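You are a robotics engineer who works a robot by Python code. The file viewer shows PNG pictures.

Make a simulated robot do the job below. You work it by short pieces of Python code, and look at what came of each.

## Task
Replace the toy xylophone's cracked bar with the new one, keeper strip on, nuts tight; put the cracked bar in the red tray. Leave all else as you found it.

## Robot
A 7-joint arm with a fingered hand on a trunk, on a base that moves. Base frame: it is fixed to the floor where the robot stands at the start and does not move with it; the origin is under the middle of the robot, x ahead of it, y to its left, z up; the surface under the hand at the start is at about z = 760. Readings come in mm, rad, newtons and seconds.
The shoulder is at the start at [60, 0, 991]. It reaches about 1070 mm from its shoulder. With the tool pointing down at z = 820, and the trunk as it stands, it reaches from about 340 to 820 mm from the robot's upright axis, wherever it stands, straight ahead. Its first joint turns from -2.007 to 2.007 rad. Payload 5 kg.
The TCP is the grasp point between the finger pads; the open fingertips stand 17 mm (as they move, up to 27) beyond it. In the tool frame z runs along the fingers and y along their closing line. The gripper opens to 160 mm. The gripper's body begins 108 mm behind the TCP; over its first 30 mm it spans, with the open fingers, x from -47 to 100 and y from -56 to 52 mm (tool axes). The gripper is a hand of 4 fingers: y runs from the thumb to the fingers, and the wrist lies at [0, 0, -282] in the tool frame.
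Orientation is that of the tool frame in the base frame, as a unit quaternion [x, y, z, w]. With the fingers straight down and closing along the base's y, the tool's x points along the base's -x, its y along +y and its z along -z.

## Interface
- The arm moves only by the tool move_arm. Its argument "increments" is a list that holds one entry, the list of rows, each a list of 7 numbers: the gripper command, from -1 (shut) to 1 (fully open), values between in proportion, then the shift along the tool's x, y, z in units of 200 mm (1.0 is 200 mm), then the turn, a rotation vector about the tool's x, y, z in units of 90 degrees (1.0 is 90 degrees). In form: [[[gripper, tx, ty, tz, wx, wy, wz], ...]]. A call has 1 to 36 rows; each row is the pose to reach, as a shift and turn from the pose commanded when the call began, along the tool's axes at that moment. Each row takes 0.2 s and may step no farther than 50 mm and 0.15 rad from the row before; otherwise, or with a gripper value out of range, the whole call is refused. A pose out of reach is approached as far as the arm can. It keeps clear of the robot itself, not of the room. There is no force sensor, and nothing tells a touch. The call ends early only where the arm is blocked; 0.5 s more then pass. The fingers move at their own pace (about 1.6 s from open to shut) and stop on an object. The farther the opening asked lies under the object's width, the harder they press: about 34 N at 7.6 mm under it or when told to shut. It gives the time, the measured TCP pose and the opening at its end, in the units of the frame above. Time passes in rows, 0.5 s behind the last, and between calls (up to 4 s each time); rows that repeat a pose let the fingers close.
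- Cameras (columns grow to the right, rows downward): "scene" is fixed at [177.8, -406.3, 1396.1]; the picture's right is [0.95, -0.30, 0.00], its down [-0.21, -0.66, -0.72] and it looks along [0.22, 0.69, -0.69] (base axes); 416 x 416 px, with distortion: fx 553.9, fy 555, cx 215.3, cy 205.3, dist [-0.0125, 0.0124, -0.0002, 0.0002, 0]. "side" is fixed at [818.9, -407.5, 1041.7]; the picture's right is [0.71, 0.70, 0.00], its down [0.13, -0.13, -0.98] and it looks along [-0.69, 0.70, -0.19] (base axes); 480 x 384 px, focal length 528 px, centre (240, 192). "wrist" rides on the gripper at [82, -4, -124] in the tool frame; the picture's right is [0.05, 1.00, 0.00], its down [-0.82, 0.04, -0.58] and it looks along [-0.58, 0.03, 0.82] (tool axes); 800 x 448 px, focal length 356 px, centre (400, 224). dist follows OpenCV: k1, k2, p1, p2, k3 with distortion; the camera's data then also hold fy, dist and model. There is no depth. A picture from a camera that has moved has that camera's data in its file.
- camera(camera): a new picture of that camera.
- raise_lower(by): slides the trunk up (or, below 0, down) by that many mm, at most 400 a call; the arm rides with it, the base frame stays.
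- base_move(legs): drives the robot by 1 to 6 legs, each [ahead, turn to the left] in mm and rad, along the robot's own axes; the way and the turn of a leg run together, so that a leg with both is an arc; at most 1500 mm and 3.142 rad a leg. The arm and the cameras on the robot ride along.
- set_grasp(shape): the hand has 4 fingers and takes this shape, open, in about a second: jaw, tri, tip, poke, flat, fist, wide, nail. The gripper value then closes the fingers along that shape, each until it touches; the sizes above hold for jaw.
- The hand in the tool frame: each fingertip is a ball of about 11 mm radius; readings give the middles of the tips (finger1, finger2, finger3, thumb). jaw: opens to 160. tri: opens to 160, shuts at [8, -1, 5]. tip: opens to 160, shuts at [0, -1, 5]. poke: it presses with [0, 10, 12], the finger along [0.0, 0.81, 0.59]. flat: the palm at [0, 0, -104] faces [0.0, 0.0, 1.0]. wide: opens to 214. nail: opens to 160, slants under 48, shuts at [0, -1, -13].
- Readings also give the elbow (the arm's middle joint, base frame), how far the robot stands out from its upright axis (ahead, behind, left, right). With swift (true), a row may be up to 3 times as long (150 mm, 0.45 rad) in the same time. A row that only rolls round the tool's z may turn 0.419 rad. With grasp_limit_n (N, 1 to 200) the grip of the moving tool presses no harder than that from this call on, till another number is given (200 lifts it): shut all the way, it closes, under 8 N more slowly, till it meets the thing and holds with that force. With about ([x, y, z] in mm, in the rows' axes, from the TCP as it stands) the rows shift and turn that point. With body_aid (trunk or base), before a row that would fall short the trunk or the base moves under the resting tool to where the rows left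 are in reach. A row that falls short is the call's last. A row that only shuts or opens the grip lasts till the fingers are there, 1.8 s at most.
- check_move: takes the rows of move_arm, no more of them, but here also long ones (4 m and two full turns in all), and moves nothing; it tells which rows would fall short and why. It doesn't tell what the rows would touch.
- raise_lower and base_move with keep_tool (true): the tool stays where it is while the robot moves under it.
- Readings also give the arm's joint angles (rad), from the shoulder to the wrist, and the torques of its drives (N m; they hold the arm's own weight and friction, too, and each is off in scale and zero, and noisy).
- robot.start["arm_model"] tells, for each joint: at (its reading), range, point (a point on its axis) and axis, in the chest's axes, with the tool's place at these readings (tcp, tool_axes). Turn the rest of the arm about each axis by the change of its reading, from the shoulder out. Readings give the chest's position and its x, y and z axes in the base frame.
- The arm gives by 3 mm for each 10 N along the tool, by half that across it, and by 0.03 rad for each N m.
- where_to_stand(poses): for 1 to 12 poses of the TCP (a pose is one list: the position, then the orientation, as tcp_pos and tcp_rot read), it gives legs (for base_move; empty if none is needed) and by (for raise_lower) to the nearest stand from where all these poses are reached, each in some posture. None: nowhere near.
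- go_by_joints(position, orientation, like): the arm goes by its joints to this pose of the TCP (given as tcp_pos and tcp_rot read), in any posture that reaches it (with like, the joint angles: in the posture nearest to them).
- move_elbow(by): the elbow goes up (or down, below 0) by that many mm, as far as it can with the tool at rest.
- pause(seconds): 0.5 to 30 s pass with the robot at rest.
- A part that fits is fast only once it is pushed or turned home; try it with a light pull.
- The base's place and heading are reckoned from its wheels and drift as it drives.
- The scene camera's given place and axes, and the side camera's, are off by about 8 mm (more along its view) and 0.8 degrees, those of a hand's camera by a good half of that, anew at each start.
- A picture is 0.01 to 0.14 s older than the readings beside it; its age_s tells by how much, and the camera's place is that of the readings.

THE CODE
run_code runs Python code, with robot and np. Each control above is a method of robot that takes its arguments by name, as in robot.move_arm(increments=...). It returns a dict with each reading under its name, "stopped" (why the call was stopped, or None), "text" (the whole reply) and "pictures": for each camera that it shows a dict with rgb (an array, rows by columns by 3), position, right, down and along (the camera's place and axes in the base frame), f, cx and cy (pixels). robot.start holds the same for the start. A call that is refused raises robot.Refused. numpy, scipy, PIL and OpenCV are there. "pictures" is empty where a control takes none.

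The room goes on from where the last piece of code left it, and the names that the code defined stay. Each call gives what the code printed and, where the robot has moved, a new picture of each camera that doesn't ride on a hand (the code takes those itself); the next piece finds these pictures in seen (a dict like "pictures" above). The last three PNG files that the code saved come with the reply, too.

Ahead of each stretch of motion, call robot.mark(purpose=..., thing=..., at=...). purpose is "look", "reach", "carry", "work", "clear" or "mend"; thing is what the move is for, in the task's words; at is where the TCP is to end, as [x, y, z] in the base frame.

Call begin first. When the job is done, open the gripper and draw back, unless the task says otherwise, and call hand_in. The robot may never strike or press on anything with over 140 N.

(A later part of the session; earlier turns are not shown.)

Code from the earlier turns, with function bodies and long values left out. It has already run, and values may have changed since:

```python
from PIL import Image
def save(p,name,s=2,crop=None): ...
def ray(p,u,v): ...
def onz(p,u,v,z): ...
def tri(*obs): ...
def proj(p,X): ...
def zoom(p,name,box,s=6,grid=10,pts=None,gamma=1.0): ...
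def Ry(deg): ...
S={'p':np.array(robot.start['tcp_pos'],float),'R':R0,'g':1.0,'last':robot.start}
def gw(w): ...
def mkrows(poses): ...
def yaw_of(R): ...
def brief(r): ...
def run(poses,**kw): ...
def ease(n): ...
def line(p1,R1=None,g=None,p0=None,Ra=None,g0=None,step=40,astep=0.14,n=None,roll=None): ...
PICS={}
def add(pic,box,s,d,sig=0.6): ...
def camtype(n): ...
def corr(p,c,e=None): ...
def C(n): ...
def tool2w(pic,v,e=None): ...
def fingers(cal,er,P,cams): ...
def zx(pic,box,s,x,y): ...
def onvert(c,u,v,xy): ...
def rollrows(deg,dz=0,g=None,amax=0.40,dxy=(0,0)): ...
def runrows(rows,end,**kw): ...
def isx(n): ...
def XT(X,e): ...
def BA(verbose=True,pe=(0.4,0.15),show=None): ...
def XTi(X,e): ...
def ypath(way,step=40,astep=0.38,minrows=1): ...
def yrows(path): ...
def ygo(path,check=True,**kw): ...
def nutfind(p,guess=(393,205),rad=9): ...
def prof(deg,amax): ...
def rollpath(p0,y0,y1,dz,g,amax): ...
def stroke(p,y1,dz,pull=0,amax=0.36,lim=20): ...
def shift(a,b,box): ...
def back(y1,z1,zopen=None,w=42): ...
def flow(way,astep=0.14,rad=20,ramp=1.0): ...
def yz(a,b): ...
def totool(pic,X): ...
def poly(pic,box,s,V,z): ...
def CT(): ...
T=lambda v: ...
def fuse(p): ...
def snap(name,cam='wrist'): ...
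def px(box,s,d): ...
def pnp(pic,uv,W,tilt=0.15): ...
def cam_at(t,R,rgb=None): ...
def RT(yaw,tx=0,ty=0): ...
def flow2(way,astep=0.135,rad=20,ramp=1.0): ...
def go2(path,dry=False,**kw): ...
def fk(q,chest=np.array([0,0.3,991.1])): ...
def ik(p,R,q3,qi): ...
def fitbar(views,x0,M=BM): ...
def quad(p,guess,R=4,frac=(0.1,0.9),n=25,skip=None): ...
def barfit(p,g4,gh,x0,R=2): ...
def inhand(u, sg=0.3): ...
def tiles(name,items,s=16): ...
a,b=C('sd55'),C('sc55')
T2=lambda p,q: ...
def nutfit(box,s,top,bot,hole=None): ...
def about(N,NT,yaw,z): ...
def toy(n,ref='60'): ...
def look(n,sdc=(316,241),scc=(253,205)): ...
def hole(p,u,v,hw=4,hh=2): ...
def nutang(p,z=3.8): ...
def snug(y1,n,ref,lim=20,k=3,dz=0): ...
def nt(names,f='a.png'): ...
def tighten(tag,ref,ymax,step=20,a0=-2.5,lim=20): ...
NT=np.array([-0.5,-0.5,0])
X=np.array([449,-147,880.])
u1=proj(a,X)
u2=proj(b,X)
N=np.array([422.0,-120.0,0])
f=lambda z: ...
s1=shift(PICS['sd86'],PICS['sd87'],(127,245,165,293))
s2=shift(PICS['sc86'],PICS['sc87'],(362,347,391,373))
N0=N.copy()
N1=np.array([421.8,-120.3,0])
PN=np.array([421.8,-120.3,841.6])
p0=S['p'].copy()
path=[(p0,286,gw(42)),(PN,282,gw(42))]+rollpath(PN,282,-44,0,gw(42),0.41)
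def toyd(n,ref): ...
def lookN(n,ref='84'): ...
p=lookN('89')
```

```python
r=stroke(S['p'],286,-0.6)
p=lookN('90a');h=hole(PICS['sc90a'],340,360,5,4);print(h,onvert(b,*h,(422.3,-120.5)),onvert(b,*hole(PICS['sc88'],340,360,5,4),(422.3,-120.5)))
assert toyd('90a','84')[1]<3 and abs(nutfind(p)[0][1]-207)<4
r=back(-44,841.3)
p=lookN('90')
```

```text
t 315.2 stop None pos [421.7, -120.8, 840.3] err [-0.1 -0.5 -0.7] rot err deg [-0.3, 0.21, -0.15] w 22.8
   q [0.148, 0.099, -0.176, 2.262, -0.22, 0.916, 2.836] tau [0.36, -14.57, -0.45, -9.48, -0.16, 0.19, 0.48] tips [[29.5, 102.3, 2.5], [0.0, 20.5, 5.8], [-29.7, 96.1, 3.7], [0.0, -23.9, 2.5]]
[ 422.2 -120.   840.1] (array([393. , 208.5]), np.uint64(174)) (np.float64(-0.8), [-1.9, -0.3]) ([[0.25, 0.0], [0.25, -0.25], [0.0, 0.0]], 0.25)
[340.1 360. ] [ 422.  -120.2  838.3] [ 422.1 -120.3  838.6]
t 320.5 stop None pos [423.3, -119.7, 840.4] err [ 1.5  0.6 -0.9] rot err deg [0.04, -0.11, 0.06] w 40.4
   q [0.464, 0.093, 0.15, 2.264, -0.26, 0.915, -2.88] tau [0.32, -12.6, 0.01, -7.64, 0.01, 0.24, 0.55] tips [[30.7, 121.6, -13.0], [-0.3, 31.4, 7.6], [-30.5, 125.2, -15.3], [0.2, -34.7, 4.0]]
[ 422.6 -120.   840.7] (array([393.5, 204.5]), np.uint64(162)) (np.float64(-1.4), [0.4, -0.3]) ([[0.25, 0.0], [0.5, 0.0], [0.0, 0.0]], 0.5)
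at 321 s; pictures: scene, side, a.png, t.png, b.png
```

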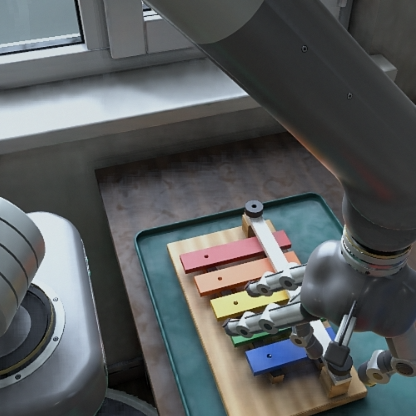

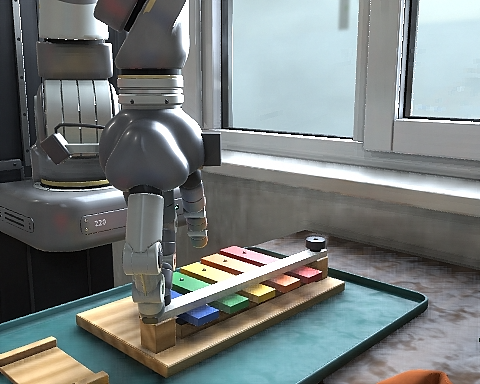

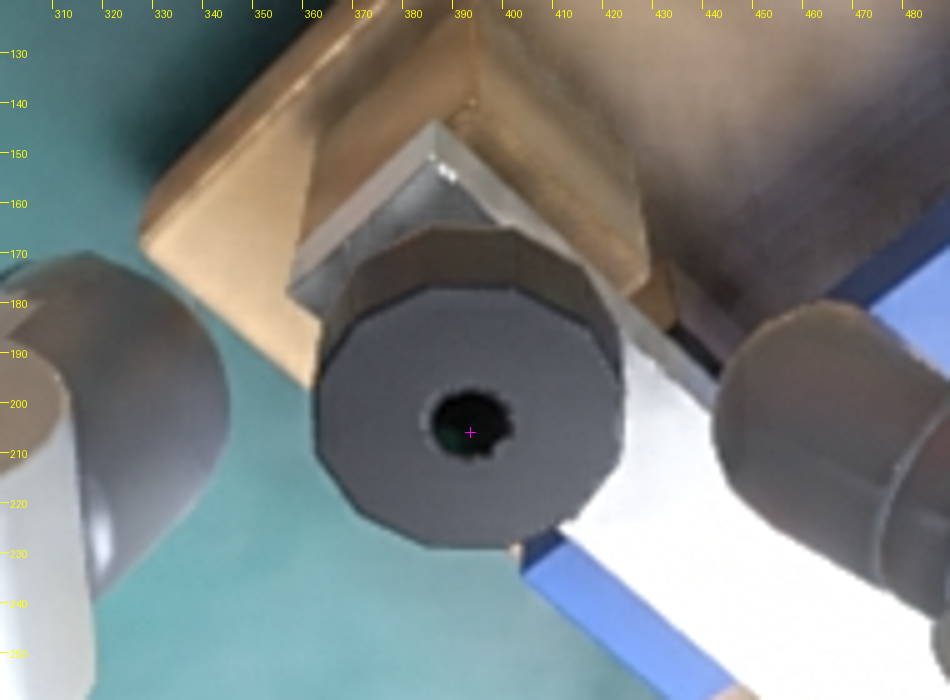

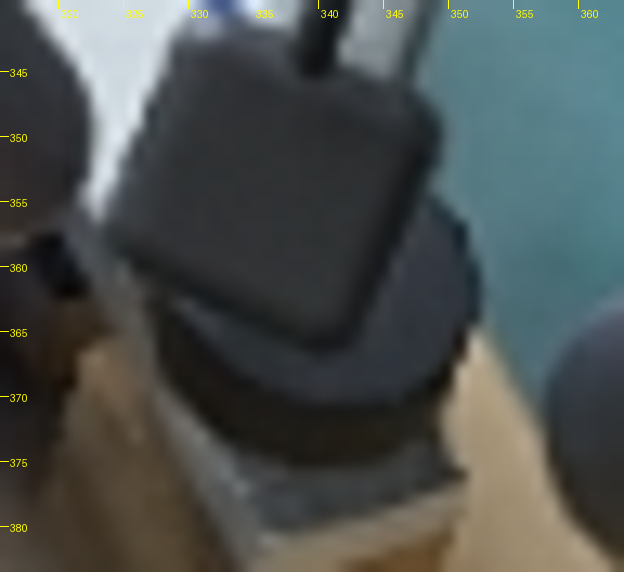

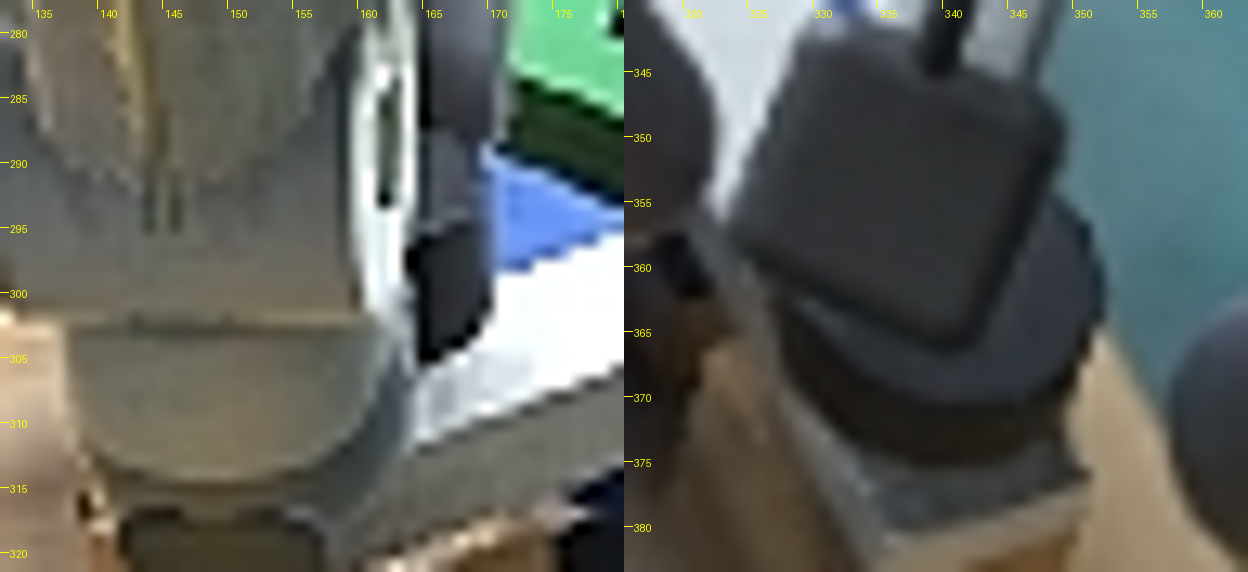

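```python
r=stroke(S['p'],286,-0.6)
p=lookN('91a');h=hole(PICS['sc91a'],340,361,5,4);print(h,onvert(b,*h,(422.3,-120.5)))
assert toyd('91a','84')[1]<3 and abs(nutfind(p)[0][1]-206)<4
r=back(-44,840.9)
p=lookN('91')
```

```text
t 325.4 stop None pos [422.8, -120.1, 840.0] err [ 1.   0.2 -0.7] rot err deg [-0.02, -0.16, 0.35] w 22.1
   q [0.068, 0.099, -0.264, 2.264, -0.199, 0.911, 2.824] tau [1.44, -12.64, -1.83, -7.76, -0.72, 0.0, 0.55] tips [[29.5, 95.4, 4.7], [0.8, 21.1, 6.0], [-30.6, 94.3, 3.8], [0.3, -23.1, 3.7]]
[ 422.6 -119.9  839.6] (array([394. , 206.5]), np.uint64(174)) (np.float64(-0.8), [-0.6, 0.1]) ([[0.25, 0.0], [0.5, 0.0], [0.0, 0.0]], 0.5)
[340.  360.7] [ 422.1 -120.3  836.7]
t 330.2 stop None pos [422.3, -121.3, 840.1] err [ 0.5 -1.  -0.8] rot err deg [0.06, 0.15, -0.16] w 40.9
   q [0.414, 0.096, 0.096, 2.264, -0.257, 0.911, -2.889] tau [1.11, -12.06, -0.25, -7.69, 0.05, 0.26, 0.53] tips [[29.7, 122.0, -13.6], [0.7, 32.1, 7.4], [-29.4, 124.0, -14.5], [-0.9, -33.6, 3.3]]
[ 422.3 -120.4  840.4] (array([395.5, 207. ]), np.uint64(160)) (np.float64(-1.3), [-1.1, 0.6]) ([[0.25, 0.0], [0.5, 0.0], [0.0, 0.0]], 0.5)
at 330 s; pictures: scene, side, a.png, t.png, b.png
```

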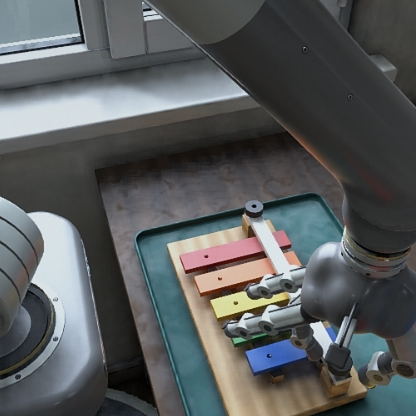

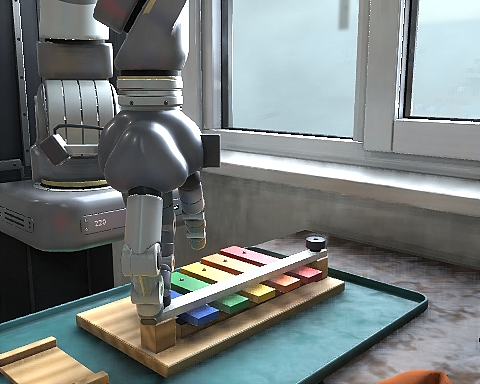

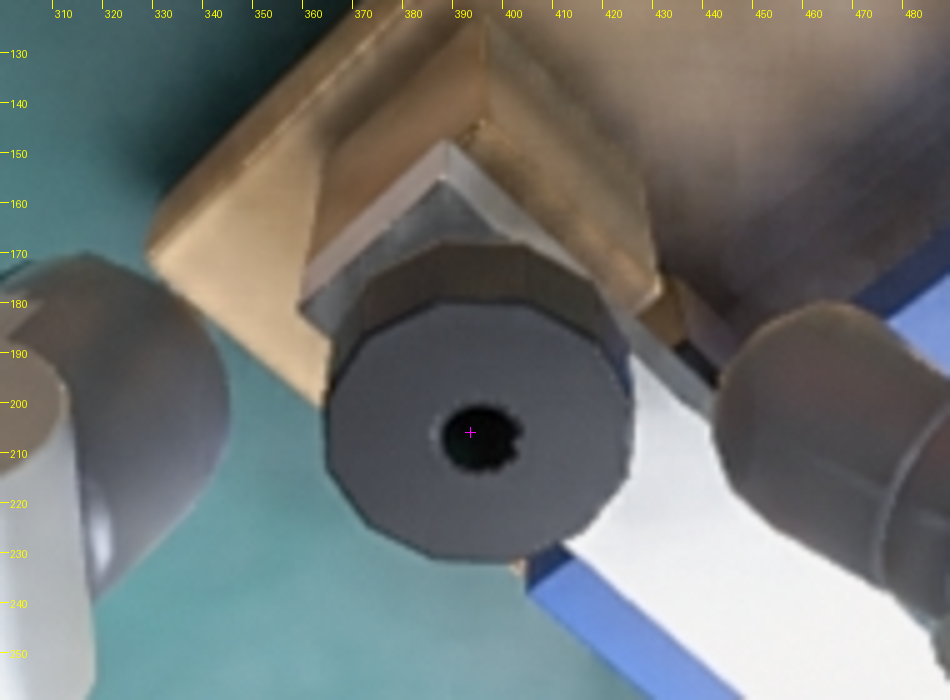

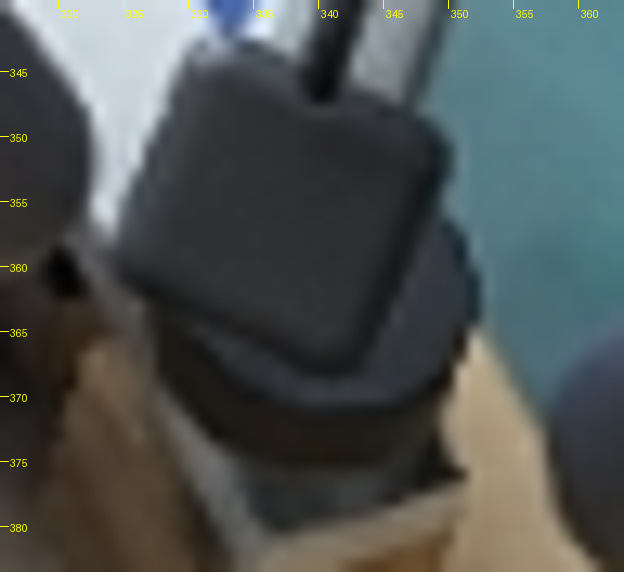

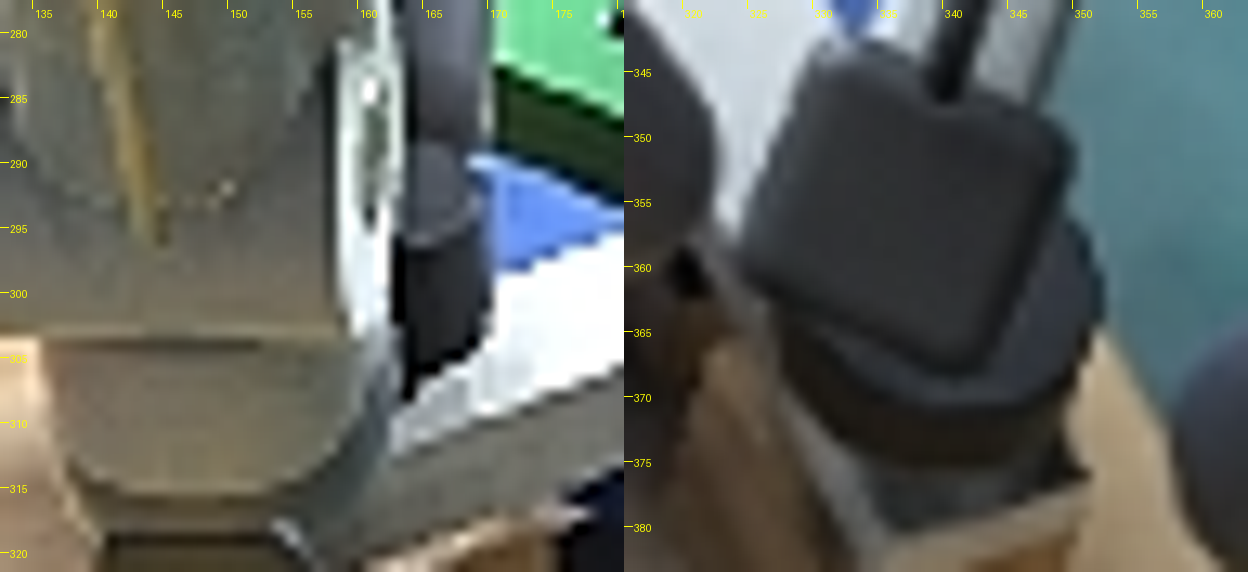

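```python
r=stroke(S['p'],286,-0.5)
p=lookN('92a');h=hole(PICS['sc92a'],340,361,5,4);print(h,onvert(b,*h,(422.3,-120.5)))
```

```text
t 335.1 stop None pos [421.5, -121.1, 838.8] err [-0.3 -0.8 -1.6] rot err deg [-0.09, -0.07, 0.26] w 22.8
   q [0.122, 0.099, -0.209, 2.264, -0.208, 0.913, 2.831] tau [-0.91, -12.95, 0.42, -7.82, 0.48, 0.91, 0.52] tips [[30.0, 107.7, -1.1], [0.0, 21.8, 6.2], [-29.7, 95.9, 4.0], [-0.1, -22.0, 4.4]]
[ 421.4 -120.5  839.3] (array([395.5, 207.5]), np.uint64(170)) (np.float64(-1.8), [-0.8, 0.8]) ([[0.0, 0.0], [-0.25, 0.0], [0.0, 0.0]], 0.25)
[339.4 361.2] [ 421.7 -120.   835.5]
at 335 s; pictures: scene, side, a.png, t.png, b.png
```

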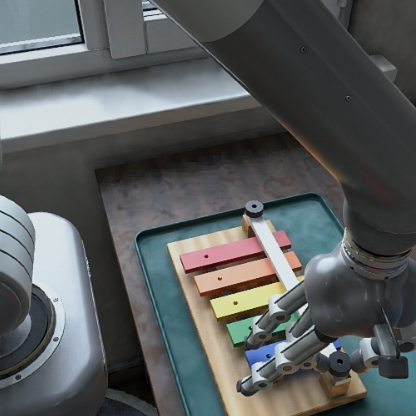

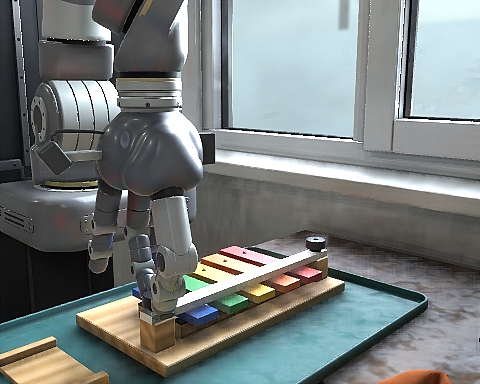

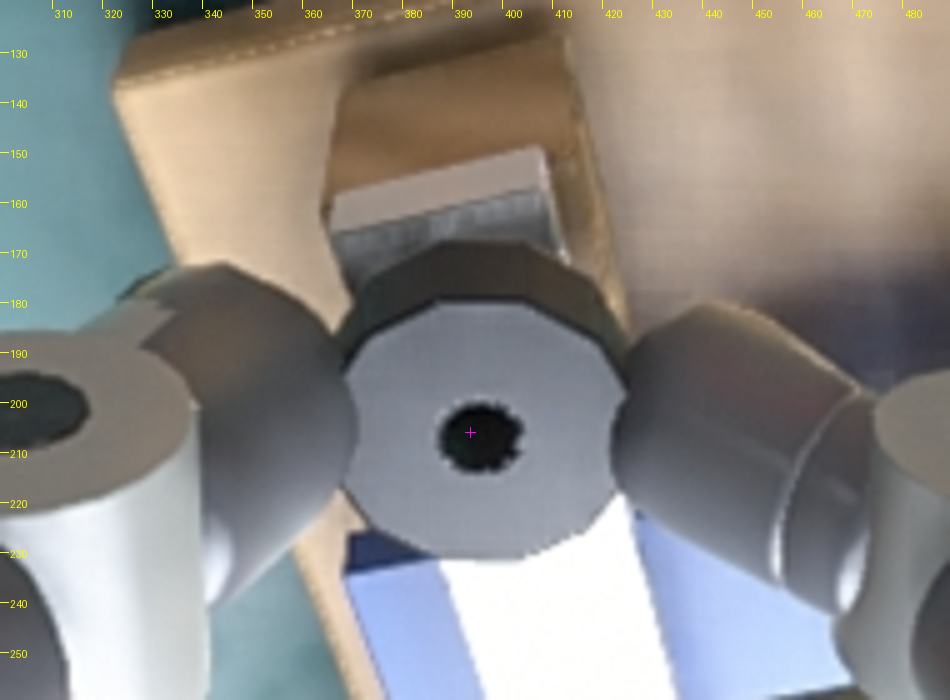

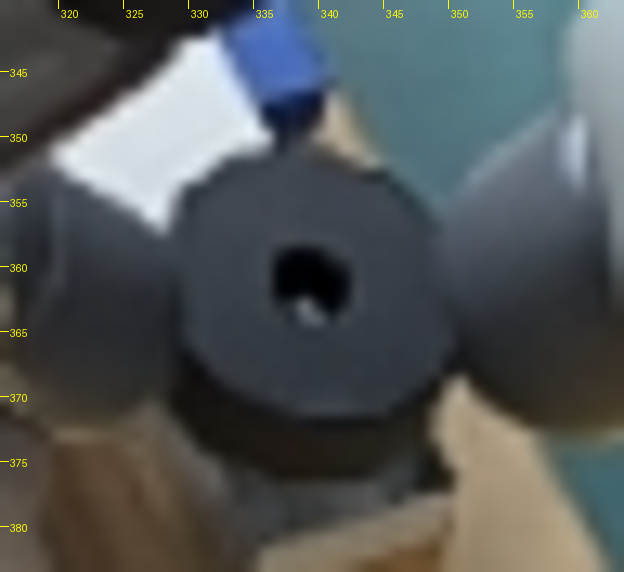

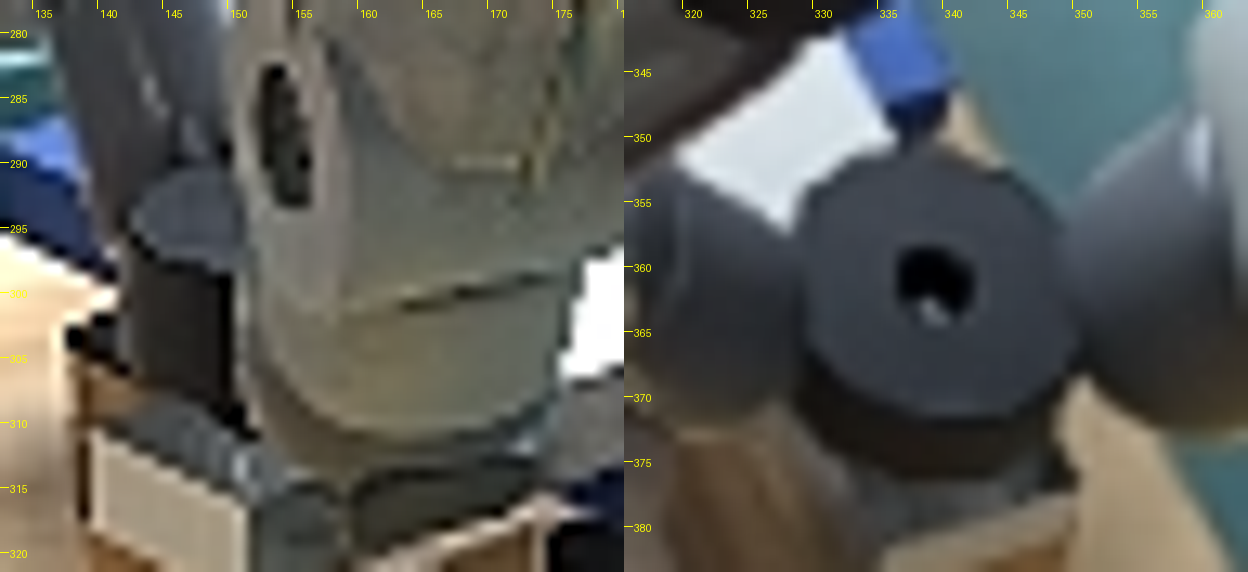

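```python
r=back(16,840.4)
p=lookN('92')
assert abs(nutfind(p)[0][1]-205)<4.5 and abs(nutfind(p)[0][0]-394)<4
r=stroke(S['p'],116,-0.3)
p=lookN('93')
```

```text
t 339.2 stop None pos [421.4, -119.5, 840.1] err [-0.4  0.8 -0.3] rot err deg [0.11, -0.02, -0.49] w 41.5
   q [0.393, 0.094, 0.077, 2.265, -0.253, 0.909, -1.845] tau [0.84, -12.17, -0.02, -7.94, 0.14, 0.1, 0.53] tips [[30.9, 124.7, -14.8], [1.0, 30.7, 6.2], [-30.0, 124.3, -15.7], [-0.2, -33.9, 4.2]]
[ 421.9 -119.8  840.3] (array([394., 204.]), np.uint64(149)) (np.float64(-1.9), [0.5, -0.4]) ([[0.0, 0.0], [-0.25, 0.0], [0.0, 0.0]], 0.25)
t 341.9 stop None pos [421.8, -120.6, 838.9] err [ 0.  -0.3 -1.2] rot err deg [0.1, 0.06, -0.01] w 23.3
   q [0.276, 0.098, -0.049, 2.264, -0.232, 0.911, -0.117] tau [0.81, -14.51, 0.23, -8.87, 0.15, -0.16, 0.5] tips [[29.6, 94.0, 3.6], [0.3, 21.1, 5.8], [-30.3, 94.7, 4.2], [0.3, -23.1, 4.1]]
[ 421.9 -119.9  839.4] (array([393.5, 204.5]), np.uint64(130)) (np.float64(-2.0), [-0.0, 0.3]) ([[0.25, 0.0], [0.5, 0.0], [0.0, -0.25]], 0.5)
at 342 s; pictures: scene, side, a.png, t.png, b.png
```

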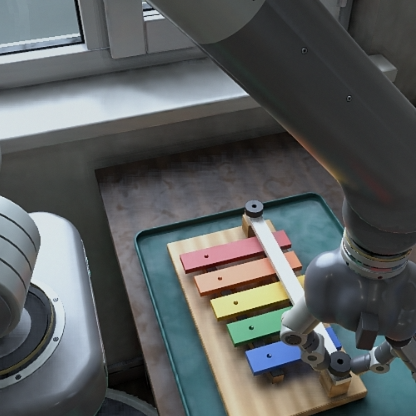

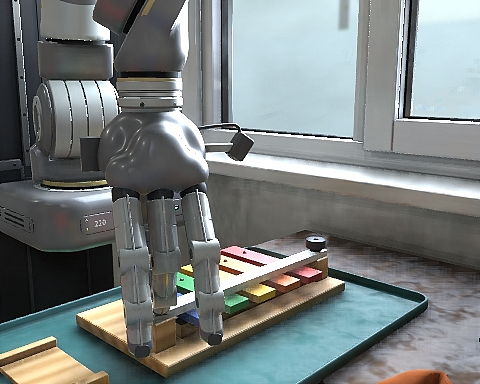

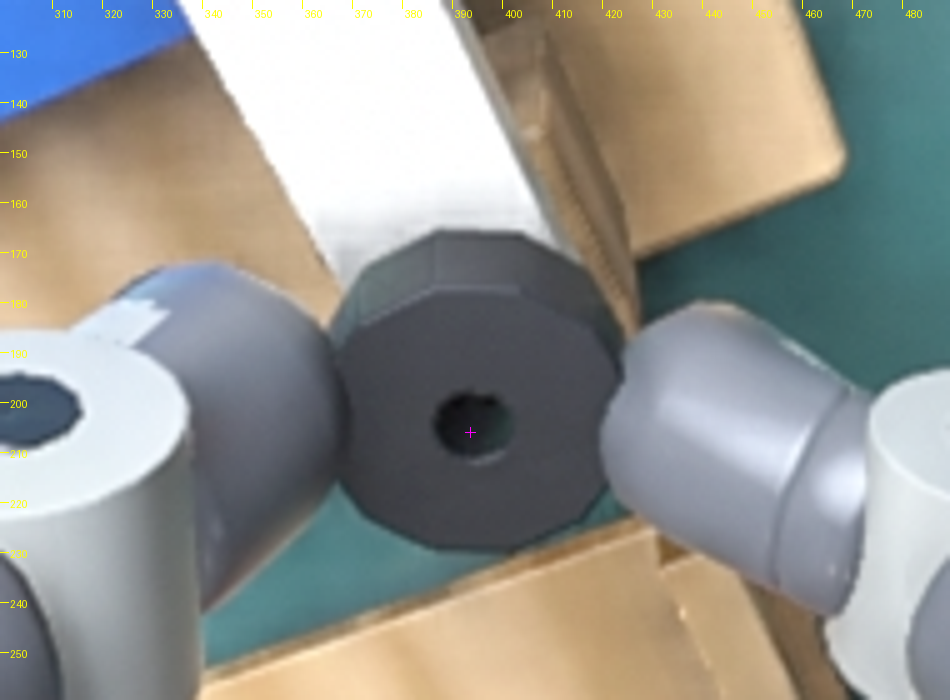

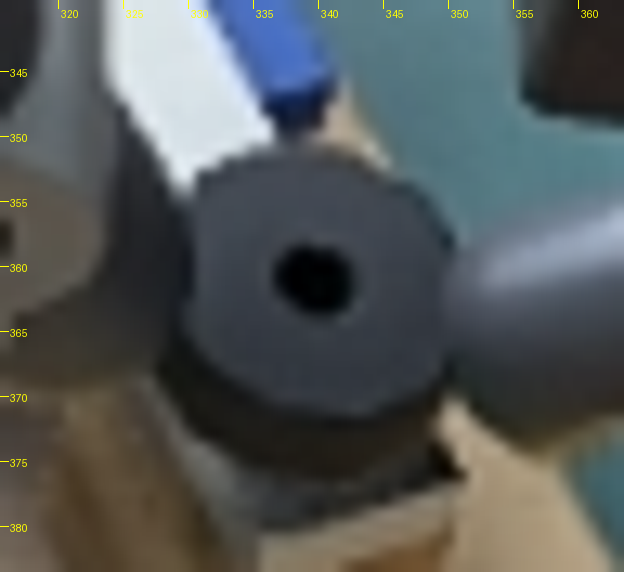

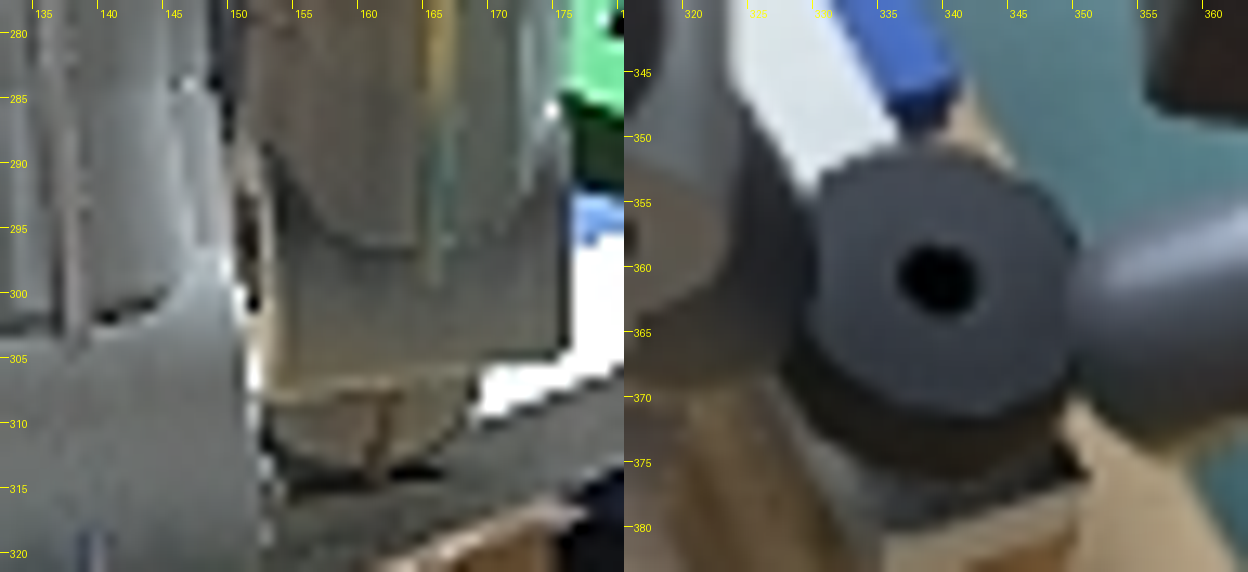

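```python
for i in range(3):
    n='94_%d'%i
    an,td,r=snug(S['yaw']+40,n,'93',k=3)
    if r['joint torques'][6]>0.575 or abs(an+2)>3 or td>1.3: break
nt(['w93','w'+n])
```

```text
t 343.0 stop None pos [421.9, -120.1, 838.5] err [ 0.1  0.2 -1.6] rot err deg [-0.11, -0.02, 0.1] w 23.4
   q [0.225, 0.096, -0.098, 2.267, -0.227, 0.906, 0.585] tau [0.3, -13.53, -0.43, -8.1, -0.11, -0.21, 0.51] tips [[29.6, 94.0, 3.6], [0.3, 21.1, 5.8], [-30.3, 94.7, 4.2], [0.3, -23.1, 4.1]]
   yaw 156.0 nut angle (np.float64(-2.2), [-0.0, 0.3]) toy ([[0.25, 0.0], [0.5, 0.0], [0.0, 0.0]], 0.5)
t 343.9 stop None pos [421.9, -120.2, 838.7] err [ 0.1  0.1 -1.4] rot err deg [-0.26, -0.2, -0.02] w 23.4
   q [0.176, 0.099, -0.148, 2.264, -0.225, 0.911, 1.276] tau [1.18, -13.27, -1.84, -9.13, -0.53, -0.06, 0.63] tips [[29.6, 94.0, 3.6], [0.3, 21.1, 5.8], [-30.3, 94.7, 4.2], [0.3, -23.1, 4.1]]
   yaw 196.0 nut angle (np.float64(-5.5), [0.3, -0.0]) toy ([[0.25, 0.0], [0.25, 0.25], [0.0, 0.0]], 0.25)
at 344 s; pictures: scene, side, t.png, a.png
```

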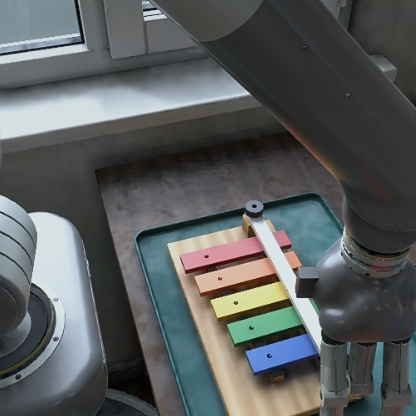

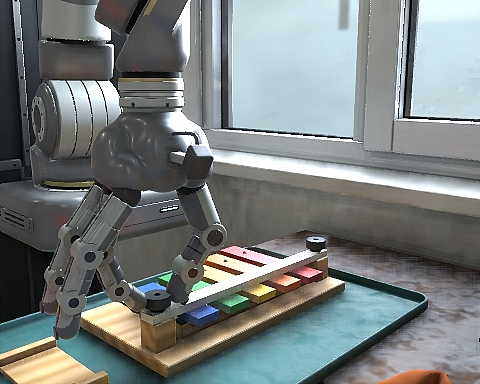

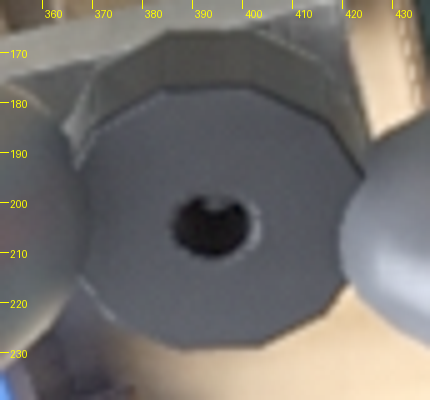

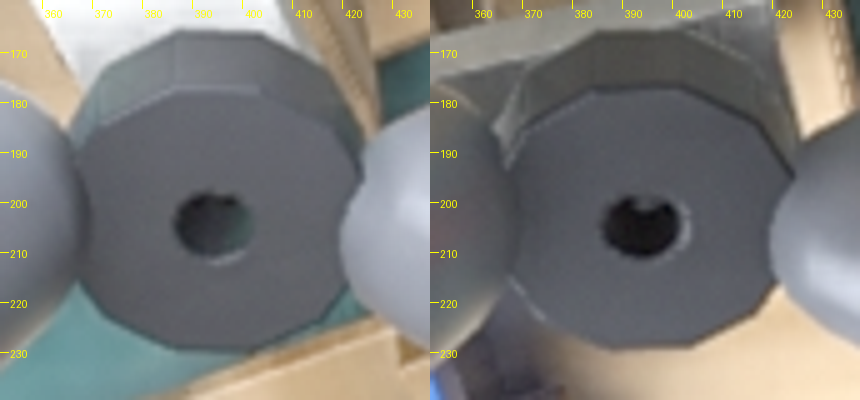

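```python
an,td,r=snug(216,'95','93',k=3)
nt(['w94_1','w95'])
```

```text
t 345.0 stop None pos [422.0, -120.7, 838.8] err [ 0.2 -0.4 -1.3] rot err deg [-0.18, 0.18, -0.25] w 23.3
   q [0.15, 0.098, -0.175, 2.265, -0.223, 0.908, 1.621] tau [0.77, -14.19, -0.49, -9.2, -0.04, -0.31, 0.74] tips [[29.6, 94.0, 3.6], [0.3, 21.1, 5.8], [-30.3, 94.7, 4.2], [0.3, -23.1, 4.1]]
   yaw 216 nut angle (np.float64(-8.1), [0.1, 0.3]) toy ([[-0.5, 0.0], [-0.25, 0.25], [0.5, 0.25]], 0.5)
at 345 s; pictures: scene, side, t.png, a.png
```

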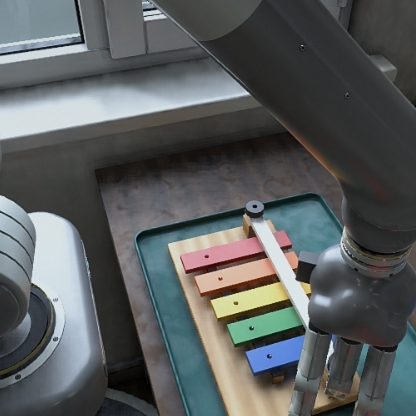

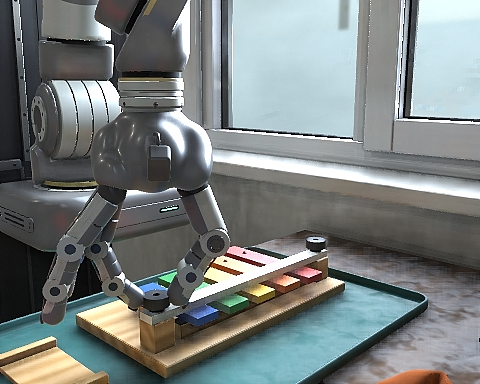

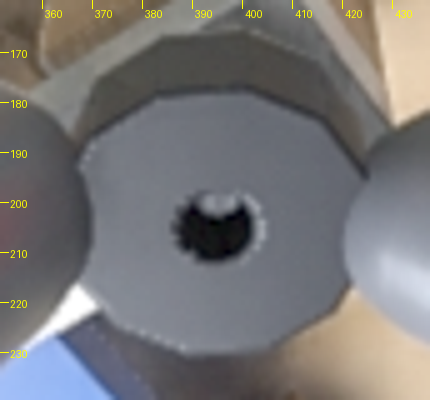

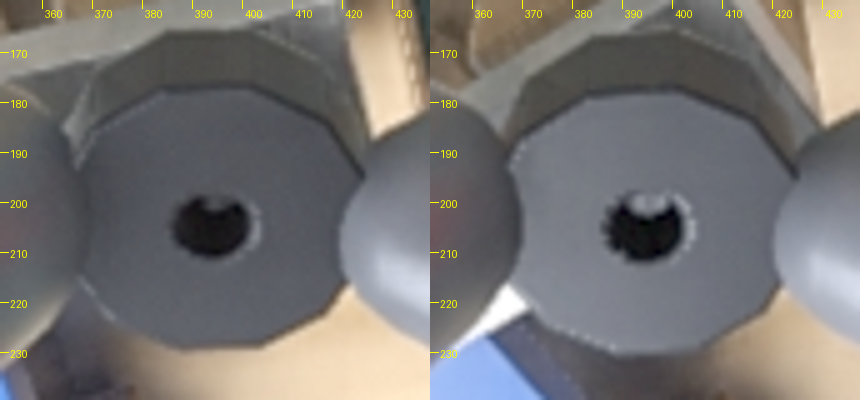

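```python
an,td,r=snug(228,'96','93',k=2)
nt(['w94_1','w95','w96'])
print(shift(PICS['sd93'],PICS['sd96'],(304,234,328,250)),shift(PICS['sc93'],PICS['sc96'],(243,198,264,217)))
```

```text
t 345.8 stop None pos [421.9, -120.4, 838.7] err [ 0.1 -0.1 -1.4] rot err deg [-0.16, 0.2, -0.56] w 23.3
   q [0.138, 0.098, -0.188, 2.267, -0.216, 0.906, 1.82] tau [0.45, -13.42, -0.87, -8.45, 0.17, 0.02, 0.85] tips [[29.6, 94.0, 3.6], [0.1, 21.8, 6.6], [-30.3, 94.7, 4.2], [0.3, -23.1, 4.1]]
   yaw 228 nut angle (np.float64(-12.6), [0.4, 0.4]) toy ([[-0.5, 0.0], [-0.25, 0.25], [0.5, 0.0]], 0.5)
([0.0, 0.25], 0.95) ([0.5, 0.25], 0.98)
at 346 s; pictures: scene, side, t.png, a.png
```

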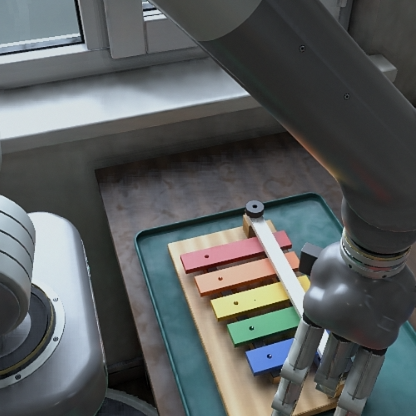

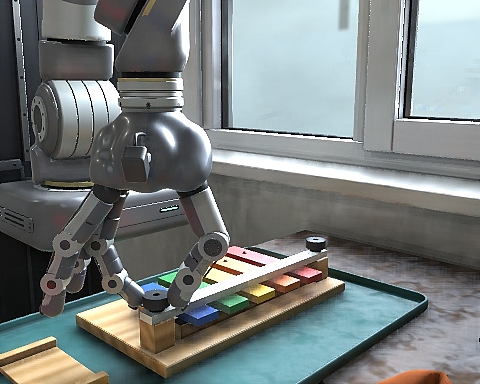

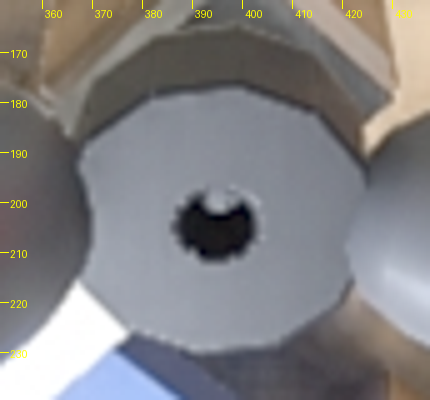

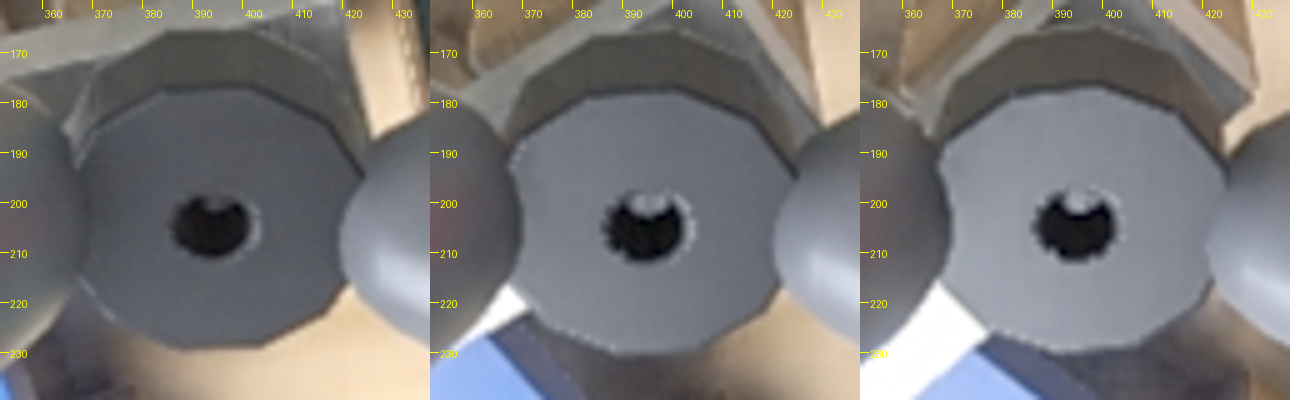

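```python
robot.mark(purpose='clear',thing='near nut',at=[450,-100,985])
p0=S['p'].copy();y0=S['yaw']
first=[(p0,y0,gw(42))]
Sv=dict(S);S['g']=gw(42)
rest=flow([(p0+[0,0,45],y0-4,gw(50),20),((450,-100,985),180,1.0,24)],rad=20)
S.update(Sv)
r=ygo(first+rest)
p=snap('w97');snap('sd97','side');snap('sc97','scene')
zoom(p,'a.png',(0,0,800,448),1.7,grid=0)
zoom(PICS['sd97'],'b.png',(40,210,440,384),3.2,grid=0)
im=Image.new('RGB',(416*3,624))
im.paste(Image.fromarray(PICS['sc0']['rgb'].astype(np.uint8)).resize((624,624),Image.BICUBIC),(0,0));im.paste(Image.fromarray(PICS['sc97']['rgb'].astype(np.uint8)).resize((624,624),Image.BICUBIC),(624,0));im.save('c.png')
```

```text
t 349.1 stop None pos [449.8, -100.5, 982.9] err [-0.2 -0.5 -2.1] rot err deg [-0.11, -0.23, -0.23] w 140.7
   q [0.094, -0.037, -0.152, 2.002, -0.408, 1.396, 0.929] tau [0.7, -10.98, -0.14, -10.21, -0.02, 0.12, 0.53] tips [[30.5, 125.1, -14.7], [0.5, 86.4, 7.0], [-30.1, 123.8, -15.3], [-0.3, -86.7, 5.1]]
at 349 s; pictures: scene, side, a.png, b.png, c.png
```

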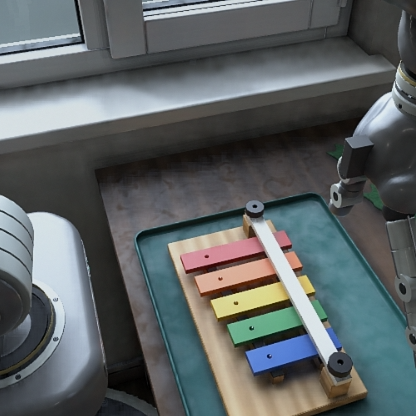

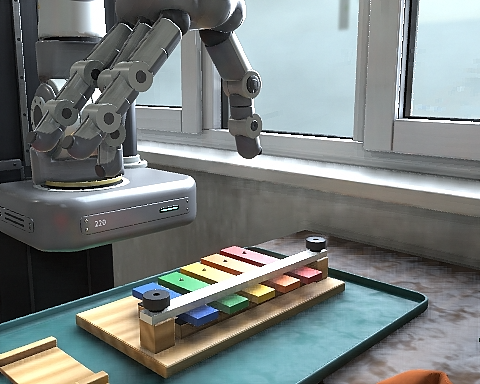

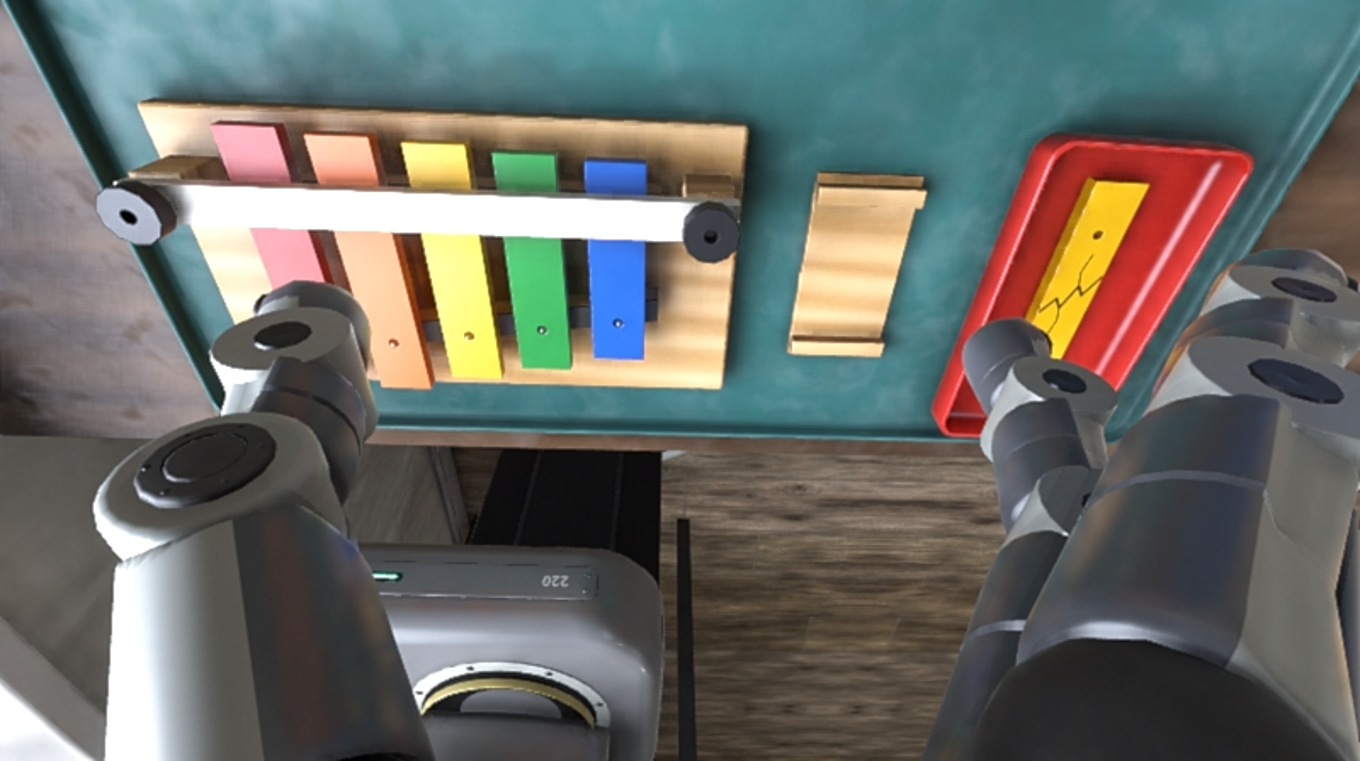

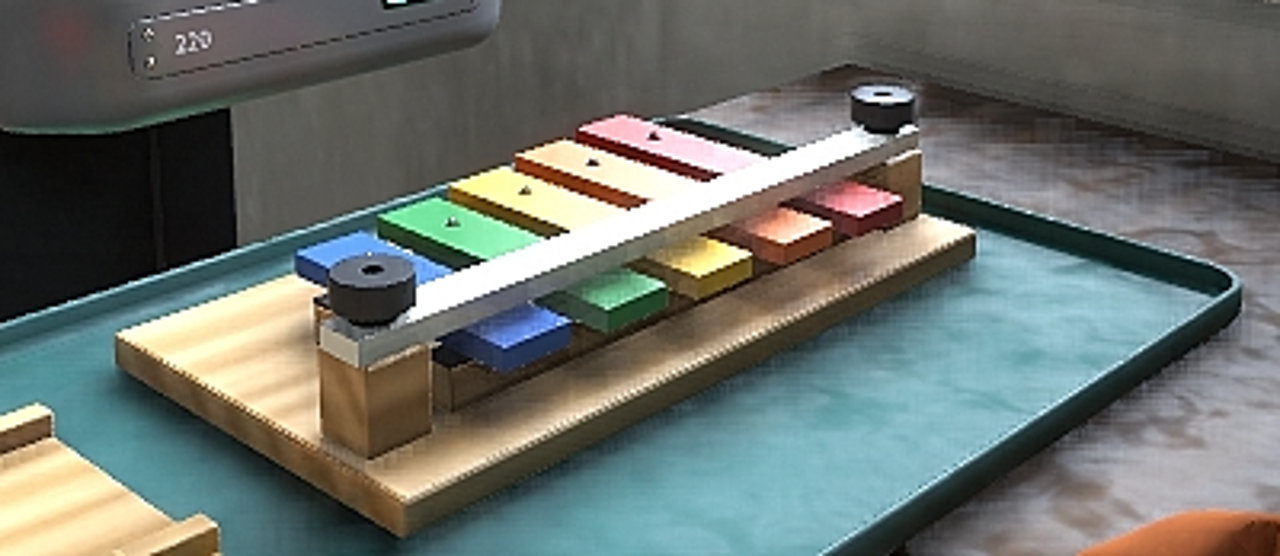

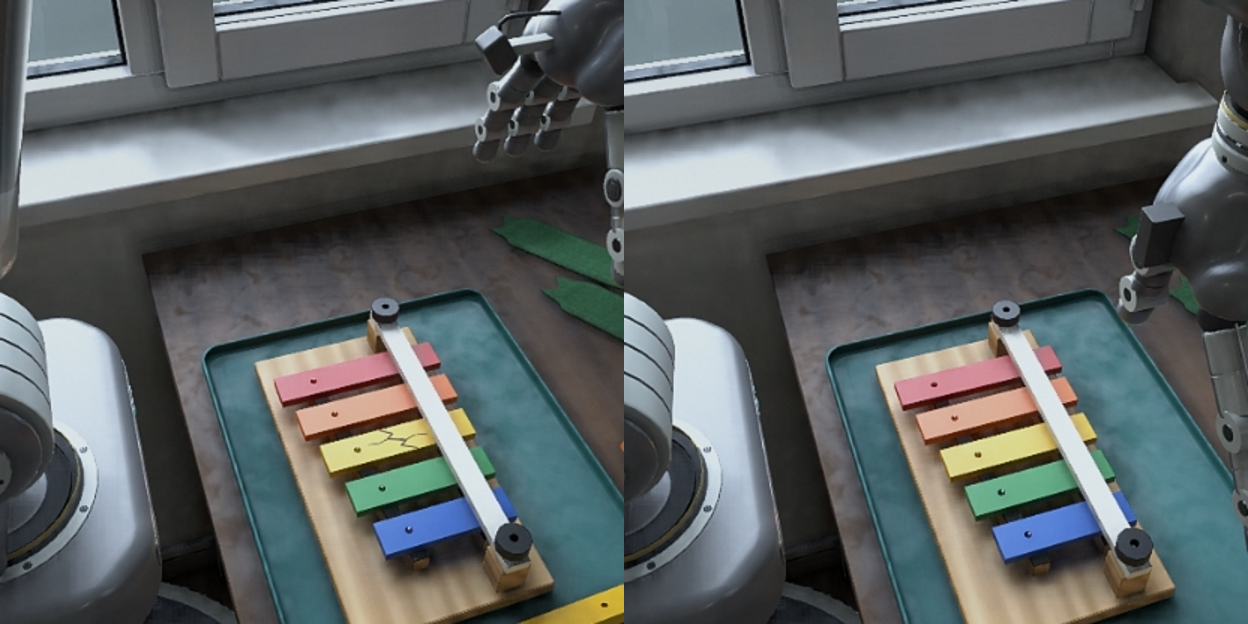

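```python
def nutpos(n,sd,sc,hw):
    def best(p,u,v,hw,hh):
        for _ in range(3):
            h=hole(p,u,v,hw,hh);u,v=int(round(h[0])),int(round(h[1]))
        return h
    return T2(best(PICS['sd'+n],*sd,hw,1),best(PICS['sc'+n],*sc,hw,3))
tiles('a.png',[(PICS['sd0'],(162,301),20,20),(PICS['sd97'],(156,303),20,20),(PICS['sd0'],(321,243),14,20),(PICS['sd97'],(316,244),14,20)],s=10)
print('near start',nutpos('0',(162,293),(342,358),4),'now',nutpos('97',(156,294),(340,362),4))
print('far start',nutpos('0',(321,237),(257,204),4),'now',nutpos('97',(316,238),(254,206),4))
```

```text
near start (array([ 426.5, -117.5,  835.4]), [0.2, 0.2]) now (array([ 422.1, -120.7,  835.6]), [0.2, 0.2])
far start (array([422.3, 151.3, 838.8]), [2.0, 2.0]) now (array([417.5, 148.4, 835.5]), [0.3, 0.3])
at 349 s; pictures: t.png, a.png
```

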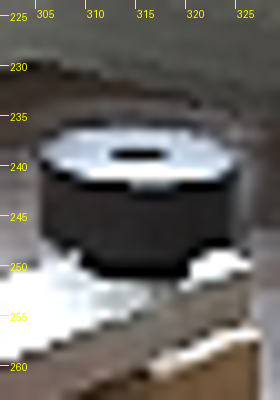

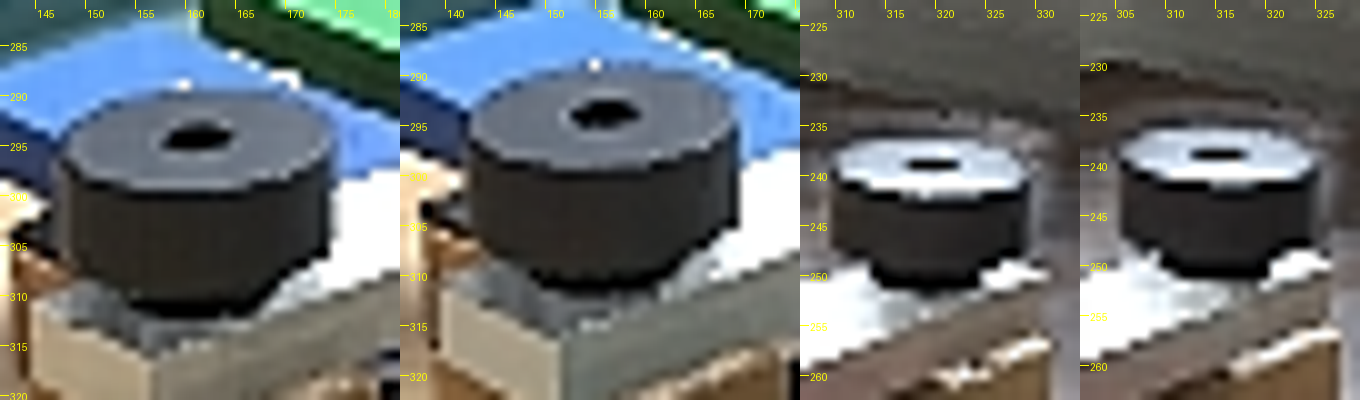

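Request:
hand_in()

```text
Handed in.
```

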